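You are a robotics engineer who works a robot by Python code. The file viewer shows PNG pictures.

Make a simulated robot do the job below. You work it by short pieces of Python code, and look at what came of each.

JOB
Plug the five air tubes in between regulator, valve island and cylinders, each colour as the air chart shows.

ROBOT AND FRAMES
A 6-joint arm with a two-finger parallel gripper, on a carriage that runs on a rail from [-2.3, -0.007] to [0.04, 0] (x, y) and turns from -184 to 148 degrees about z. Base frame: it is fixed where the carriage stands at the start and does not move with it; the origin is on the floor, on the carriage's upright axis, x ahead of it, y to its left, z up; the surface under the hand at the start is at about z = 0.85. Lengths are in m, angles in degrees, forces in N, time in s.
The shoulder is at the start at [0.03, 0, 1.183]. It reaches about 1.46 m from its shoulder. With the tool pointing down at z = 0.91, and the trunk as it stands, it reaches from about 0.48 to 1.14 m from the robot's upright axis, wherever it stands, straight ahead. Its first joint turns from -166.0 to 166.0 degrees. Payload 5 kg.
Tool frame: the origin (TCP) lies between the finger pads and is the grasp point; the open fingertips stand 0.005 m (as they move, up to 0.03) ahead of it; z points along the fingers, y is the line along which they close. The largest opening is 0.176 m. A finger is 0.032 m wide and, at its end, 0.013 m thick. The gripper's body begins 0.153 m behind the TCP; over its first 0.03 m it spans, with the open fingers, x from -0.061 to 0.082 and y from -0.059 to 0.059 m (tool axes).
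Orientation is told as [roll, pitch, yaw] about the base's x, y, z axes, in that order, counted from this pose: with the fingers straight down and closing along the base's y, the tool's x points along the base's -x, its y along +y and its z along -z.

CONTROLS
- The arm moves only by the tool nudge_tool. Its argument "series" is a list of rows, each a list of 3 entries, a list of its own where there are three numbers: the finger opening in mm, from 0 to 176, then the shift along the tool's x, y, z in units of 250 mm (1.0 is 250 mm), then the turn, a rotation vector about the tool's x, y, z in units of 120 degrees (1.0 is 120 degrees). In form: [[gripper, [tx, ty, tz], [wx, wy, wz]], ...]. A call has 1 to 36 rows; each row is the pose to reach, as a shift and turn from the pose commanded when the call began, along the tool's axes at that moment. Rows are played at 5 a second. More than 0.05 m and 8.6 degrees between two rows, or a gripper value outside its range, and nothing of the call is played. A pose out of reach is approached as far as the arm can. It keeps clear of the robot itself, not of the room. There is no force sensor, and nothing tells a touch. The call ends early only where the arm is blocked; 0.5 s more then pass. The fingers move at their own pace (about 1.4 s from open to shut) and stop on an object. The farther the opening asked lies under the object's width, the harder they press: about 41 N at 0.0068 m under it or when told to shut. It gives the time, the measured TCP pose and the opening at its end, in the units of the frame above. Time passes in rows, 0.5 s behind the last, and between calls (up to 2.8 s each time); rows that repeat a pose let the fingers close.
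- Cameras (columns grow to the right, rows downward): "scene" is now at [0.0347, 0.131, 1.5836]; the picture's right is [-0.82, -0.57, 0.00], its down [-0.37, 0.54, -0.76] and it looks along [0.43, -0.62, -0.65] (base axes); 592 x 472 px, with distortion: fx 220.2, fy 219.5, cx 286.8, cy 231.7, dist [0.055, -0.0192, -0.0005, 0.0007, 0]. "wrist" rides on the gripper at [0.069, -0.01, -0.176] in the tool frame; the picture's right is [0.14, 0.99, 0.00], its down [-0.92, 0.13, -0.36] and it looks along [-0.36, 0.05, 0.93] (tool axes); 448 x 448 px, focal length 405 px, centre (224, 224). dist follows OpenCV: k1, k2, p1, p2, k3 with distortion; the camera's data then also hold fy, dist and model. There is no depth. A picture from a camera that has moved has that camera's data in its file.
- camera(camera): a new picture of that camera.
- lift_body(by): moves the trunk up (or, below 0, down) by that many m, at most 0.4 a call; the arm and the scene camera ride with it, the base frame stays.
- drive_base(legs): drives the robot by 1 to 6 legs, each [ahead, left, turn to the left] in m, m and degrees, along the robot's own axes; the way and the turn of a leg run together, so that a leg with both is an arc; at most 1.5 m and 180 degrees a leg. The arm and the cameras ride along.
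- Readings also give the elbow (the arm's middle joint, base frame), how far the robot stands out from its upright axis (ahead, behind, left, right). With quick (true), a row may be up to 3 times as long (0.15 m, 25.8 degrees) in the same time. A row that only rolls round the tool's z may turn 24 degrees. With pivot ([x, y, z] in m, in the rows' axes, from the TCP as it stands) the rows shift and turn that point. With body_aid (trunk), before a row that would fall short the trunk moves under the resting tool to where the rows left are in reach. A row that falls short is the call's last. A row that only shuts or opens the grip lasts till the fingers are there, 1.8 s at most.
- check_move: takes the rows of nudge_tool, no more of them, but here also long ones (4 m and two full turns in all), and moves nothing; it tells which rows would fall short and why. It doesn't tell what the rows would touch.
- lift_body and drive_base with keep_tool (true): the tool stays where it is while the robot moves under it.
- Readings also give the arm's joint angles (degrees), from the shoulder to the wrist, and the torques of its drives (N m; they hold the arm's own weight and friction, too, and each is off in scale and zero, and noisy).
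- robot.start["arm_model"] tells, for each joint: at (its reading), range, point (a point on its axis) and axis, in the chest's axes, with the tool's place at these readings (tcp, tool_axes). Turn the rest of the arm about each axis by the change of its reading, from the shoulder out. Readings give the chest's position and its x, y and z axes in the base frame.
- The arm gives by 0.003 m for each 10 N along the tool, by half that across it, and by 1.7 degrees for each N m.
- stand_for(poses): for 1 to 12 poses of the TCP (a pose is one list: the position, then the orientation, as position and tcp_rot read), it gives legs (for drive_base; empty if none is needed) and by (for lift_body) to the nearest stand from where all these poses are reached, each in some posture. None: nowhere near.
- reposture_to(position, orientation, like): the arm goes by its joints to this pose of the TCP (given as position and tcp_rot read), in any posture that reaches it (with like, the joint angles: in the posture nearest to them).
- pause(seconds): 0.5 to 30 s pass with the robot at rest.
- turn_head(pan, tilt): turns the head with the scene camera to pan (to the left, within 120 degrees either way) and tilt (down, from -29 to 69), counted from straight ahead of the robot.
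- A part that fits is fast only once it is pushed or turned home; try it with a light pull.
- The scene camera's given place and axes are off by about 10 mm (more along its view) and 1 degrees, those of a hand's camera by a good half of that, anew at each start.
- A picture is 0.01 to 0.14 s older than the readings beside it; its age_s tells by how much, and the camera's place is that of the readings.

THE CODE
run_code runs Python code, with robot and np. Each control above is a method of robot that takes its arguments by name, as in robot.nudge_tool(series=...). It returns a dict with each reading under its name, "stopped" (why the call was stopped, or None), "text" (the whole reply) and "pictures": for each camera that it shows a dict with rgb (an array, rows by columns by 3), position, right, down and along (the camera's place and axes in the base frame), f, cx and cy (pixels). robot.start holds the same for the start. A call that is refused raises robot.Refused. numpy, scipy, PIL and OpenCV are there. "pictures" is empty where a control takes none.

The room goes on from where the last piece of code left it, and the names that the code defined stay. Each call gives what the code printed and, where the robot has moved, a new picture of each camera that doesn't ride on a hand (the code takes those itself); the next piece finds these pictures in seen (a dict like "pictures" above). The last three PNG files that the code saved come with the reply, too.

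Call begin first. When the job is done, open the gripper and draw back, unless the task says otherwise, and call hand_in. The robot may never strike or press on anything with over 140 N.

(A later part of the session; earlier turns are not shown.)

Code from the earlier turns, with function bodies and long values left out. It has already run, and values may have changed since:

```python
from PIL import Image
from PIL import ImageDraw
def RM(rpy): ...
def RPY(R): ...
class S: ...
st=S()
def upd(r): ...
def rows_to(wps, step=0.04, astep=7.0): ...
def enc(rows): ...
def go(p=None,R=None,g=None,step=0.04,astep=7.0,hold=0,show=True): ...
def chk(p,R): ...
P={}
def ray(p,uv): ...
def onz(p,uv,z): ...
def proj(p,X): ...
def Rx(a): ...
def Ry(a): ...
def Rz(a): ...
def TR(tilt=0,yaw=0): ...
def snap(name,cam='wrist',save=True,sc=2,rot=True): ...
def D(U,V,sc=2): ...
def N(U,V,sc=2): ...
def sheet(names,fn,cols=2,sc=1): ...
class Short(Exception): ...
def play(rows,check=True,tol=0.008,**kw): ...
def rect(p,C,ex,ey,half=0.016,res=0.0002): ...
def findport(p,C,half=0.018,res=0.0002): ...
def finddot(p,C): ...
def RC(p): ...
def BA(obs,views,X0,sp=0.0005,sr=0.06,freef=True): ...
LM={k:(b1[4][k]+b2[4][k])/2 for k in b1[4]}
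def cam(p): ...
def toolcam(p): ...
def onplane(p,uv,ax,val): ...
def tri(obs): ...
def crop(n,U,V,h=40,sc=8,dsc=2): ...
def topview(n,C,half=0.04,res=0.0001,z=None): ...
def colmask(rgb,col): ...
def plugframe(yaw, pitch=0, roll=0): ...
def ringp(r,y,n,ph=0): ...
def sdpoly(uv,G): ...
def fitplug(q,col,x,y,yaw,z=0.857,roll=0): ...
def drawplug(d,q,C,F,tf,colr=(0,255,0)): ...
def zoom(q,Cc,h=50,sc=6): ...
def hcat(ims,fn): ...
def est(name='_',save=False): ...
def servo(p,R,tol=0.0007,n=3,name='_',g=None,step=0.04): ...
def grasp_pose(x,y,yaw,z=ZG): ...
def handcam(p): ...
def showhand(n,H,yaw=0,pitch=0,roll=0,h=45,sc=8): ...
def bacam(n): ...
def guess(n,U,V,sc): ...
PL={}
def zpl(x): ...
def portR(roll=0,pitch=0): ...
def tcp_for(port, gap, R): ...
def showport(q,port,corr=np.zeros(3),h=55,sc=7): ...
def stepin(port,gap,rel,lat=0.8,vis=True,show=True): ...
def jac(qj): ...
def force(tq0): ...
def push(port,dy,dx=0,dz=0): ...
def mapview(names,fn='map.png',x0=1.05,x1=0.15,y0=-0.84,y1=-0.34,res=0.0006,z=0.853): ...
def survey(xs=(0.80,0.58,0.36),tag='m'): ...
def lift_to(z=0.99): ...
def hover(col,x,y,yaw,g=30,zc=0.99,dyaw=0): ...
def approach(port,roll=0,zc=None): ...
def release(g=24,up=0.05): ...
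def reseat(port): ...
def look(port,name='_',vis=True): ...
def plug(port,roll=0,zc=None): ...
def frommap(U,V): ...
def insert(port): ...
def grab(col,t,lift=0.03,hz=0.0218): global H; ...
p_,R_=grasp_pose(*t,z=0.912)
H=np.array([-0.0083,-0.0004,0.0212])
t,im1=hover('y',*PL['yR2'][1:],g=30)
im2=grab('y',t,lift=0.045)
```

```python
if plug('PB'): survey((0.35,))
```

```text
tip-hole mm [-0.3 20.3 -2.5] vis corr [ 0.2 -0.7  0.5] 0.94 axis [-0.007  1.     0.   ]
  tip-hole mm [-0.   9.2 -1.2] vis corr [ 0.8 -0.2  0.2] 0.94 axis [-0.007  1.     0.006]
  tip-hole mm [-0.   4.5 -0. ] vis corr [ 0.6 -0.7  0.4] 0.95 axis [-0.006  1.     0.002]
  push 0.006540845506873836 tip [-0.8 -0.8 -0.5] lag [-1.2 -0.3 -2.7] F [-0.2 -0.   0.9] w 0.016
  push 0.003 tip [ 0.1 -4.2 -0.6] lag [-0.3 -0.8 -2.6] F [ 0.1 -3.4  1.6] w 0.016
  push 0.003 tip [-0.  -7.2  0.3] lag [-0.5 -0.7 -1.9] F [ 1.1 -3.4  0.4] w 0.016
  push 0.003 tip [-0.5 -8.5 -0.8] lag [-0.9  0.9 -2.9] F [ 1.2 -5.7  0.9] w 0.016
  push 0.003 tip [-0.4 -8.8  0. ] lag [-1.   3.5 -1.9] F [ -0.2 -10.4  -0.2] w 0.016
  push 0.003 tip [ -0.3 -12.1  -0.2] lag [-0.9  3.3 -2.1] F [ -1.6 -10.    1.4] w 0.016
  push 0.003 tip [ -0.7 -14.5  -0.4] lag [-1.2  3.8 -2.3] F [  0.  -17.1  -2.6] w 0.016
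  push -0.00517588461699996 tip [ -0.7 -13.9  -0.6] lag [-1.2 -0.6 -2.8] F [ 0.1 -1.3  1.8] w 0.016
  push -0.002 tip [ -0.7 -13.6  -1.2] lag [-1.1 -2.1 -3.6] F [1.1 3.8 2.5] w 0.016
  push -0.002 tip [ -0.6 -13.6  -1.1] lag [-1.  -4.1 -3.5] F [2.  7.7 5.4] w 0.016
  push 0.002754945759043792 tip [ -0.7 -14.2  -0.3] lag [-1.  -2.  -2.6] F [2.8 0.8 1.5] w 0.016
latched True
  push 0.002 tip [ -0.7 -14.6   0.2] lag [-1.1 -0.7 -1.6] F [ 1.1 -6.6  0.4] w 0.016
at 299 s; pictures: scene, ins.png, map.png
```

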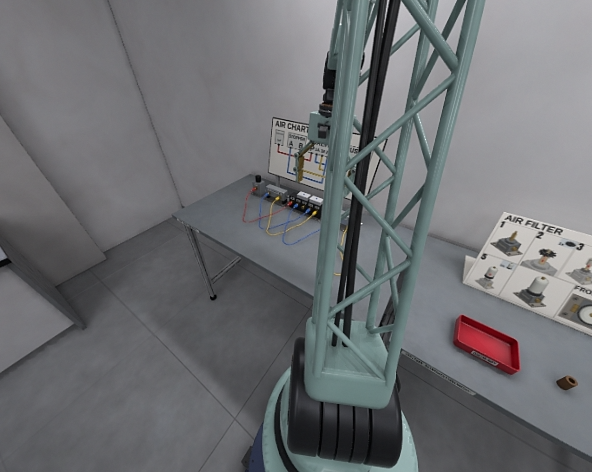

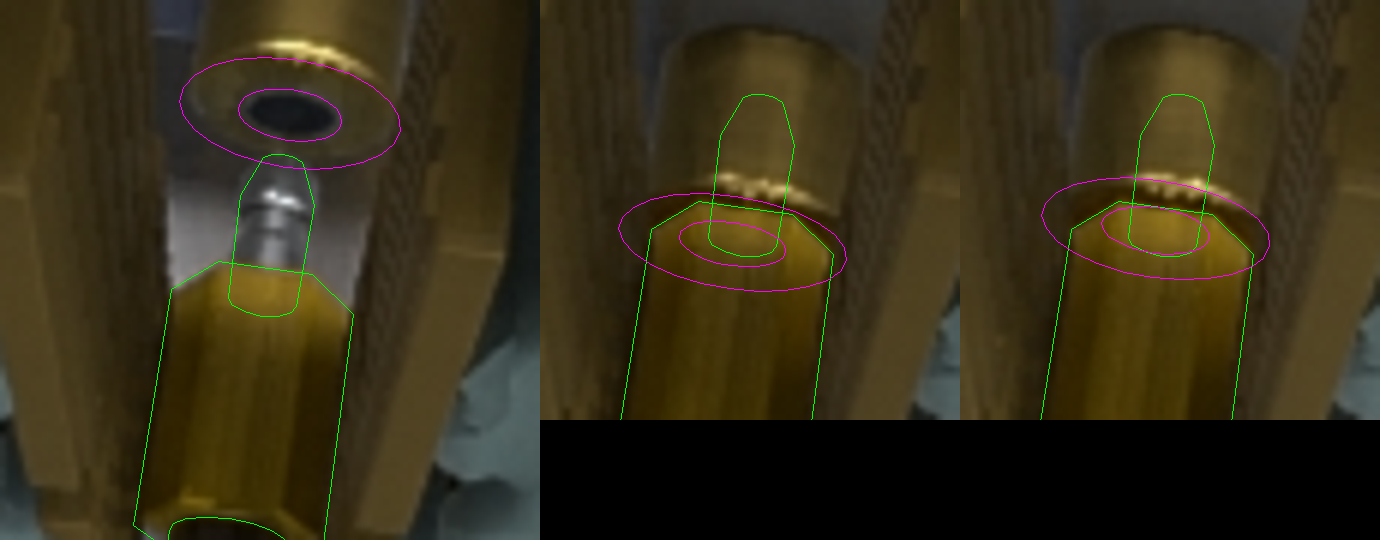

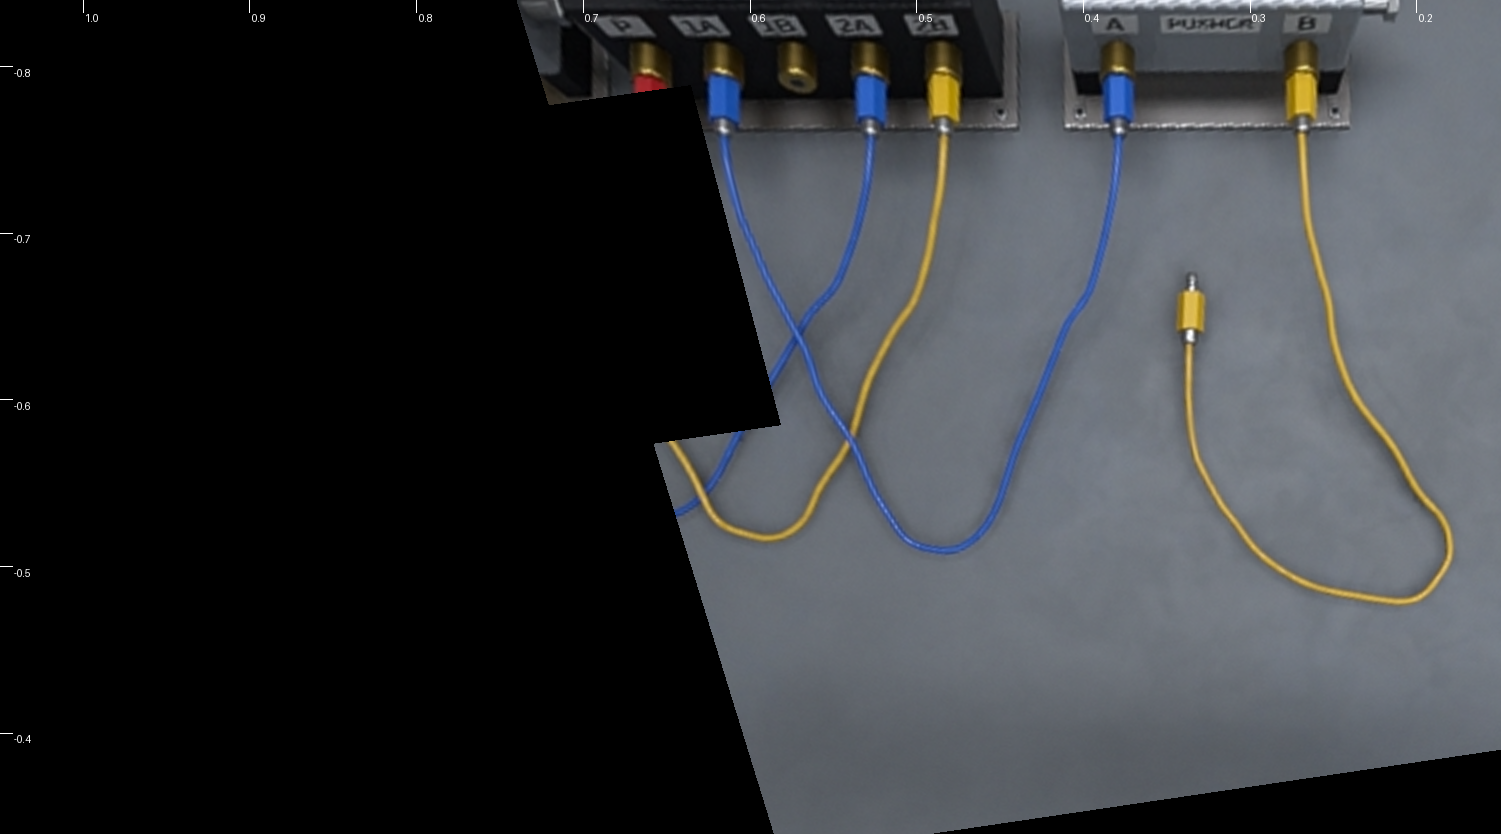

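```python
x,y=frommap(1190,312); t=fitplug(cam(P['m0.35']),'y',x,y,-2,z=zpl(x)); print(t)
t,im1=hover('y',*t,g=30)
im2=grab('y',t,lift=0.045)
hcat([im1,im2],'t.png')
```

```text
(np.float64(0.33590443331886716), np.float64(-0.6505018428286404), np.float64(-2.6751721016816816))
plug [ 0.3377 -0.6507 -2.5129]
in tool [-6.3 -1.4 21.6] yaw diff 0.1 [-2.17, -60.66, 0.76, -16.08, 0.9, -0.11, -0.79]
in tool [-7.5 -0.5 21.3] yaw diff -0.2 [-2.88, -60.51, 1.04, -15.78, 0.87, -0.03, -0.79]
closed w 0.0158 moved [-0.   0.  -0.2]
w 0.0158 H [-7.5 -0.4 21.3]
at 307 s; pictures: scene, t.png
```

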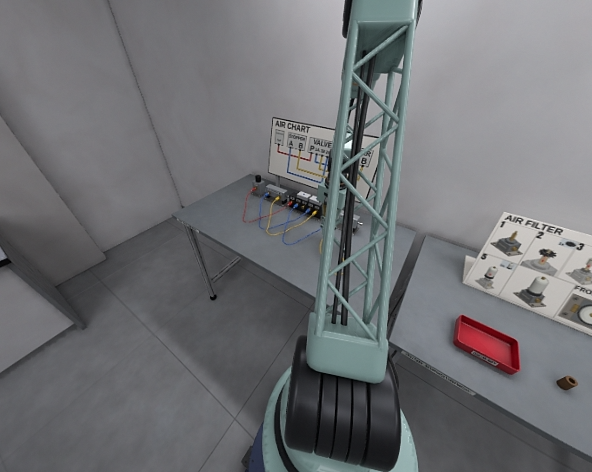

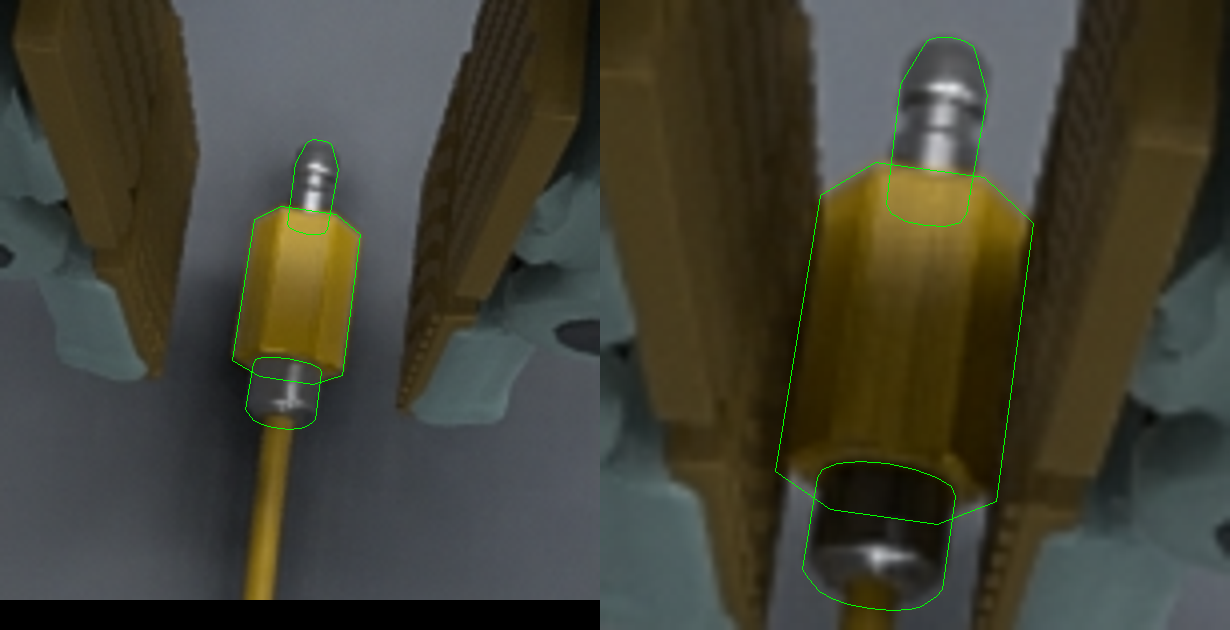

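```python
ok=plug('1B',zc=0.97)
if ok:
    lift_to(1.02)
    ims=[]
    for nm,x in (('e1',0.83),('e2',0.56),('e3',0.34)):
        go([x,-0.715,1.01],TR(-5),g=120,hold=2,show=False); est(nm)
    sheet(['e1','e2','e3'],'sh.png',3,1)
```

```text
tip-hole mm [-1.3 21.2 -2.4] vis corr [ 0.6 -0.3  0.2] 0.95 axis [-0.007  1.     0.004]
  tip-hole mm [-0.8  9.  -0.9] vis corr [ 0.2 -0.3  0.2] 0.95 axis [-0.007  1.     0.001]
  tip-hole mm [-0.2  4.9  0.8] vis corr [ 0.2 -0.6  0.3] 0.96 axis [-0.008  1.     0.001]
  tip-hole mm [-0.2  5.   0.8] vis corr [ 0.2 -0.6  0.3] 0.96 axis [-0.008  1.     0.001]
  tip-hole mm [ 0.3  3.6 -1. ] vis corr [ 0.4 -0.2  0.1] 0.94 axis [-0.007  1.     0.002]
  push 0.0056188247409247865 tip [ 0.5 -1.6 -1. ] lag [-1.5 -0.6 -1.5] F [ 0.1 -0.3  0.1] w 0.0158
  push 0.003 tip [-0.4 -4.3  0.4] lag [-2.2 -0.2 -0.1] F [ 3.2 -3.1 -1.8] w 0.0158
  push 0.003 tip [ 0.5 -5.  -0.1] lag [-1.4  2.  -0.5] F [ 3.8 -4.9 -2.2] w 0.0158
  push 0.003 tip [ 0.2 -7.5 -0. ] lag [-1.6  2.5 -0.4] F [ 4.7 -5.6 -3.2] w 0.0158
  push 0.003 tip [ 0.5 -9.7  1.1] lag [-1.4  3.2  0.8] F [  5.2 -10.6  -4.6] w 0.0158
  push 0.003 tip [  0.2 -12.3  -0.5] lag [-1.6  3.7 -0.9] F [  5.2 -10.1  -3.3] w 0.0158
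  push 0.003 tip [ -0.1 -13.8  -0.1] lag [-1.9  5.1 -0.3] F [  6.7 -12.8  -2.7] w 0.0158
  push 0.003 tip [ -0.2 -13.5  -0.4] lag [-1.9  8.2 -0.5] F [  8.4 -23.8  -5.2] w 0.0158
  push -0.007213652253585056 tip [  0.2 -14.4   0.5] lag [-1.7  0.5  0. ] F [ 3.8 -4.9 -1.9] w 0.0158
  push -0.002 tip [ -0.4 -14.1   0.1] lag [-2.2 -1.1 -0.6] F [ 4.7 -0.9 -4.4] w 0.0158
  push -0.002 tip [  0.3 -13.9  -0. ] lag [-1.6 -2.8 -0.8] F [ 3.7  6.4 -1.6] w 0.0158
  push 0.002278267727526701 tip [ -0.3 -13.9  -0.1] lag [-2.2 -0.6 -0.8] F [ 5.9 -0.2 -2.7] w 0.0158
latched True
  push 0.002 tip [ -0.4 -14.1   0.2] lag [-2.3  1.1 -0.7] F [ 5.2 -4.3 -3.2] w 0.0158
at 331 s; pictures: scene, ins.png, sh.png
```

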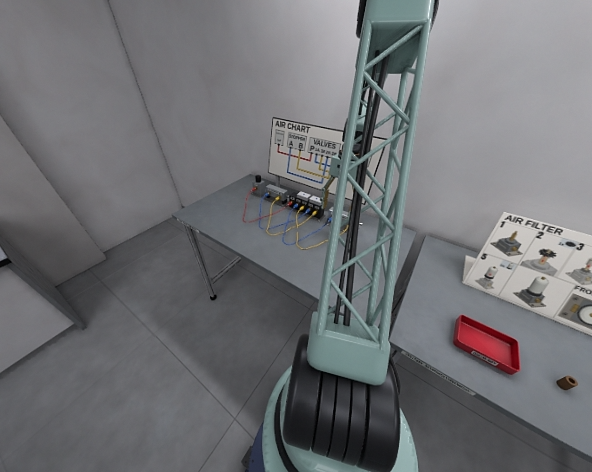

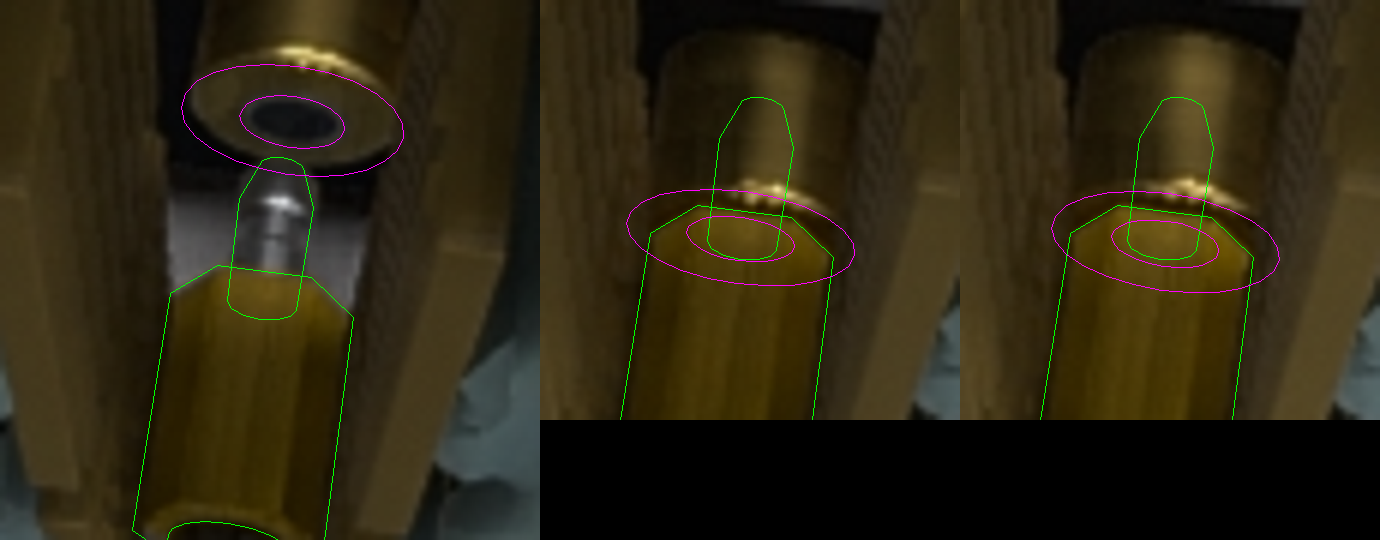

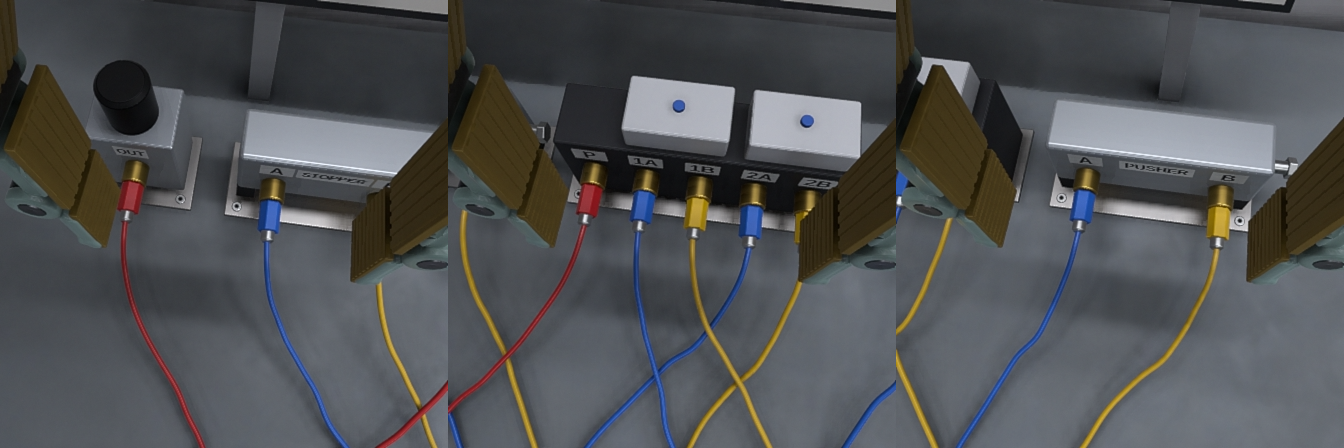

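```python
Q={}
for nm,x in (('e3',0.33),('e2',0.55),('e1',0.81)):
    go([x,-0.715,1.01],TR(-5),g=176,hold=3,show=False); Q[nm]=est(nm)
tiles=[]
for k,nm,col in [('OUT','e1','r'),('SA','e1','b'),('SB','e1','y'),('P','e2','r'),('1A','e2','b'),('1B','e2','y'),('2A','e2','b'),('2B','e2','y'),('PA','e3','b'),('PB','e3','y')]:
    im,a=rect(Q[nm],LM[k]+[0,0.006,0.007],[-1,0,0],[0,1,0],0.03,0.0002); im=Image.fromarray(im); ImageDraw.Draw(im).text((4,4),k,fill='white'); tiles.append(np.array(im))
Image.fromarray(np.vstack([np.hstack(tiles[:5]),np.hstack(tiles[5:])])).save('seat.png')
go([0.70,-0.55,1.15],TR(0),show=False)
go([0.58,-0.42,1.30],TR(22),hold=2); snap('fin',sc=3)
```

```text
t 340.0 pos [0.5777, -0.422, 1.2979] rot [0.3, -22.0, -89.8] w 0.1755 err mm [-2.3 -2.  -2.1]
at 340 s; pictures: scene, seat.png, fin.png
```

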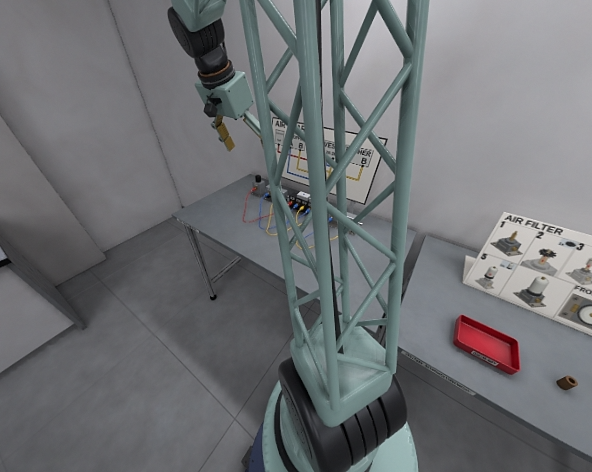

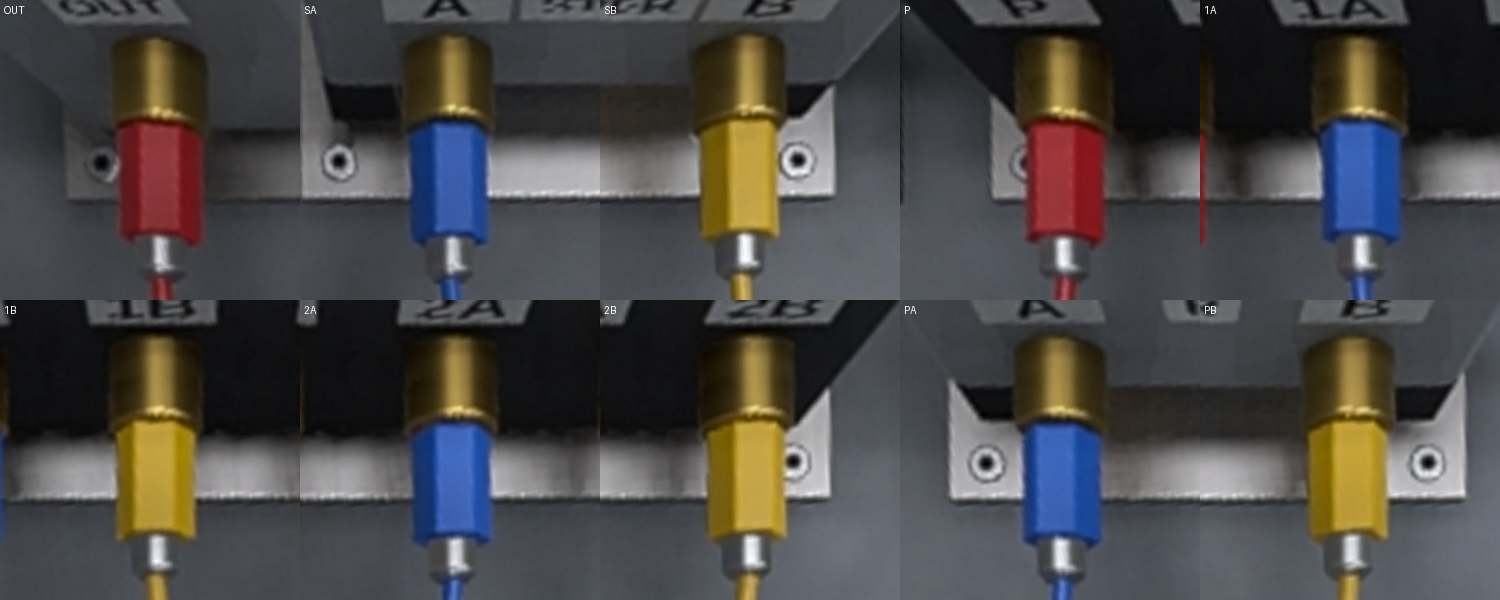

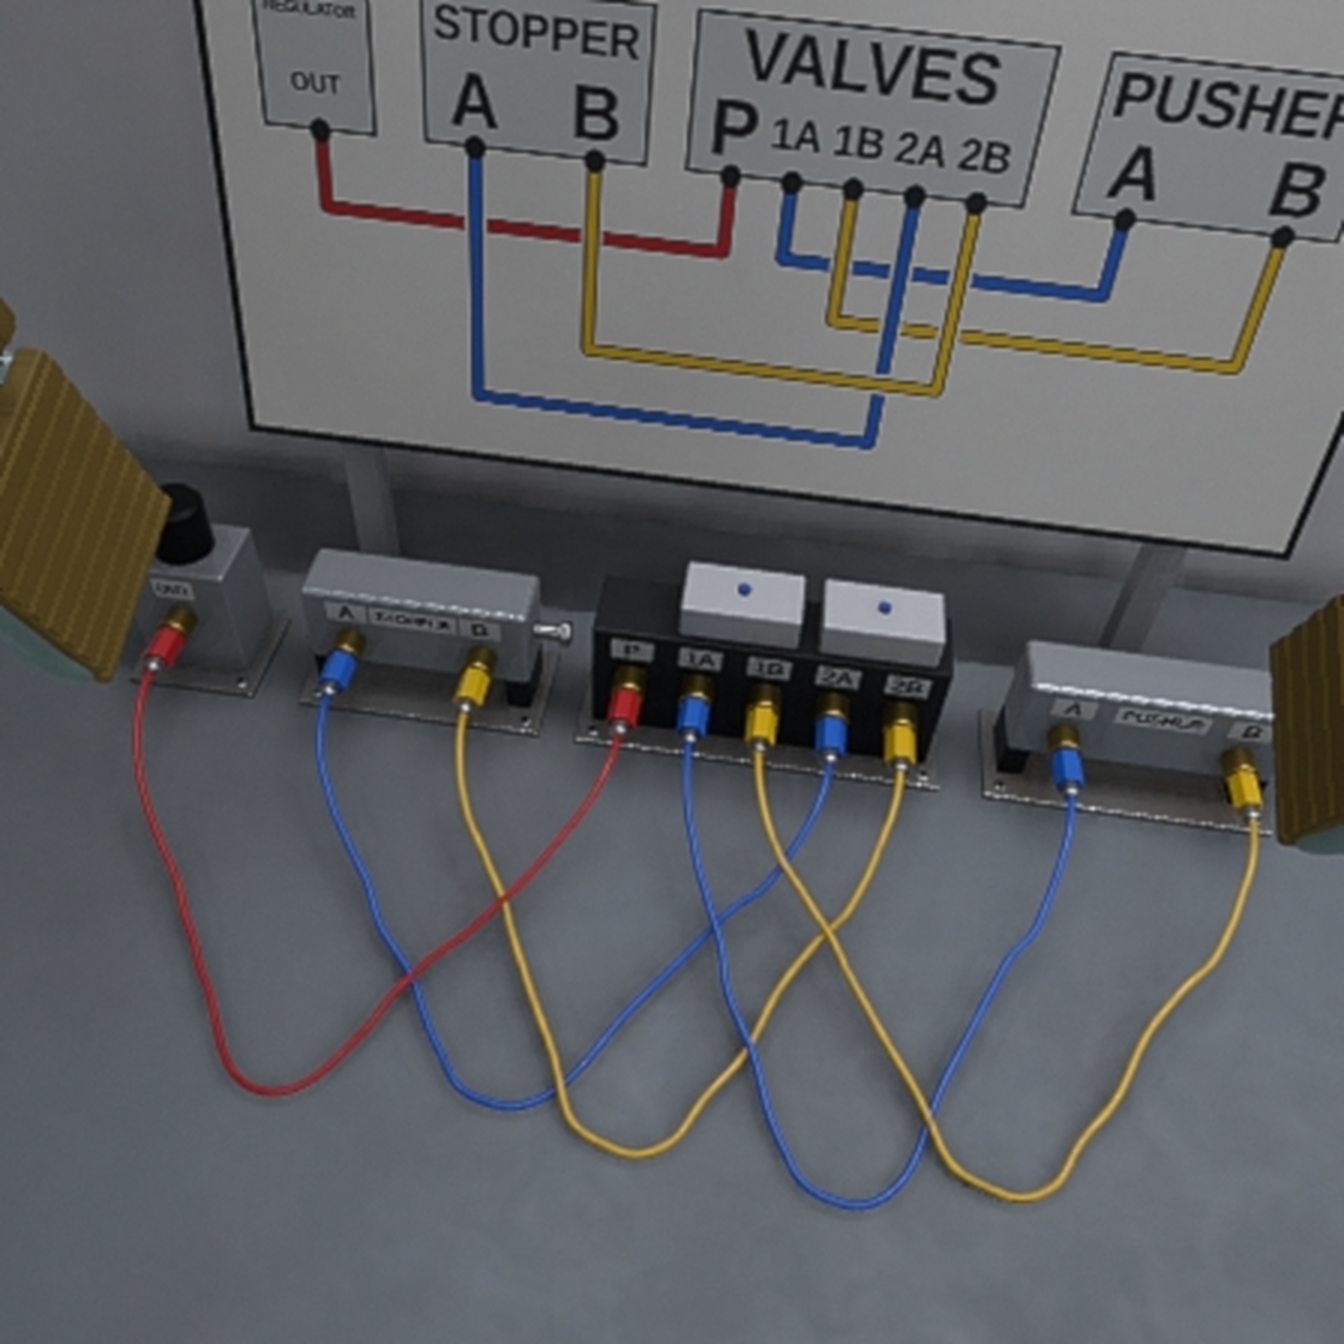

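Request:
hand_in()

```text
Handed in.
```

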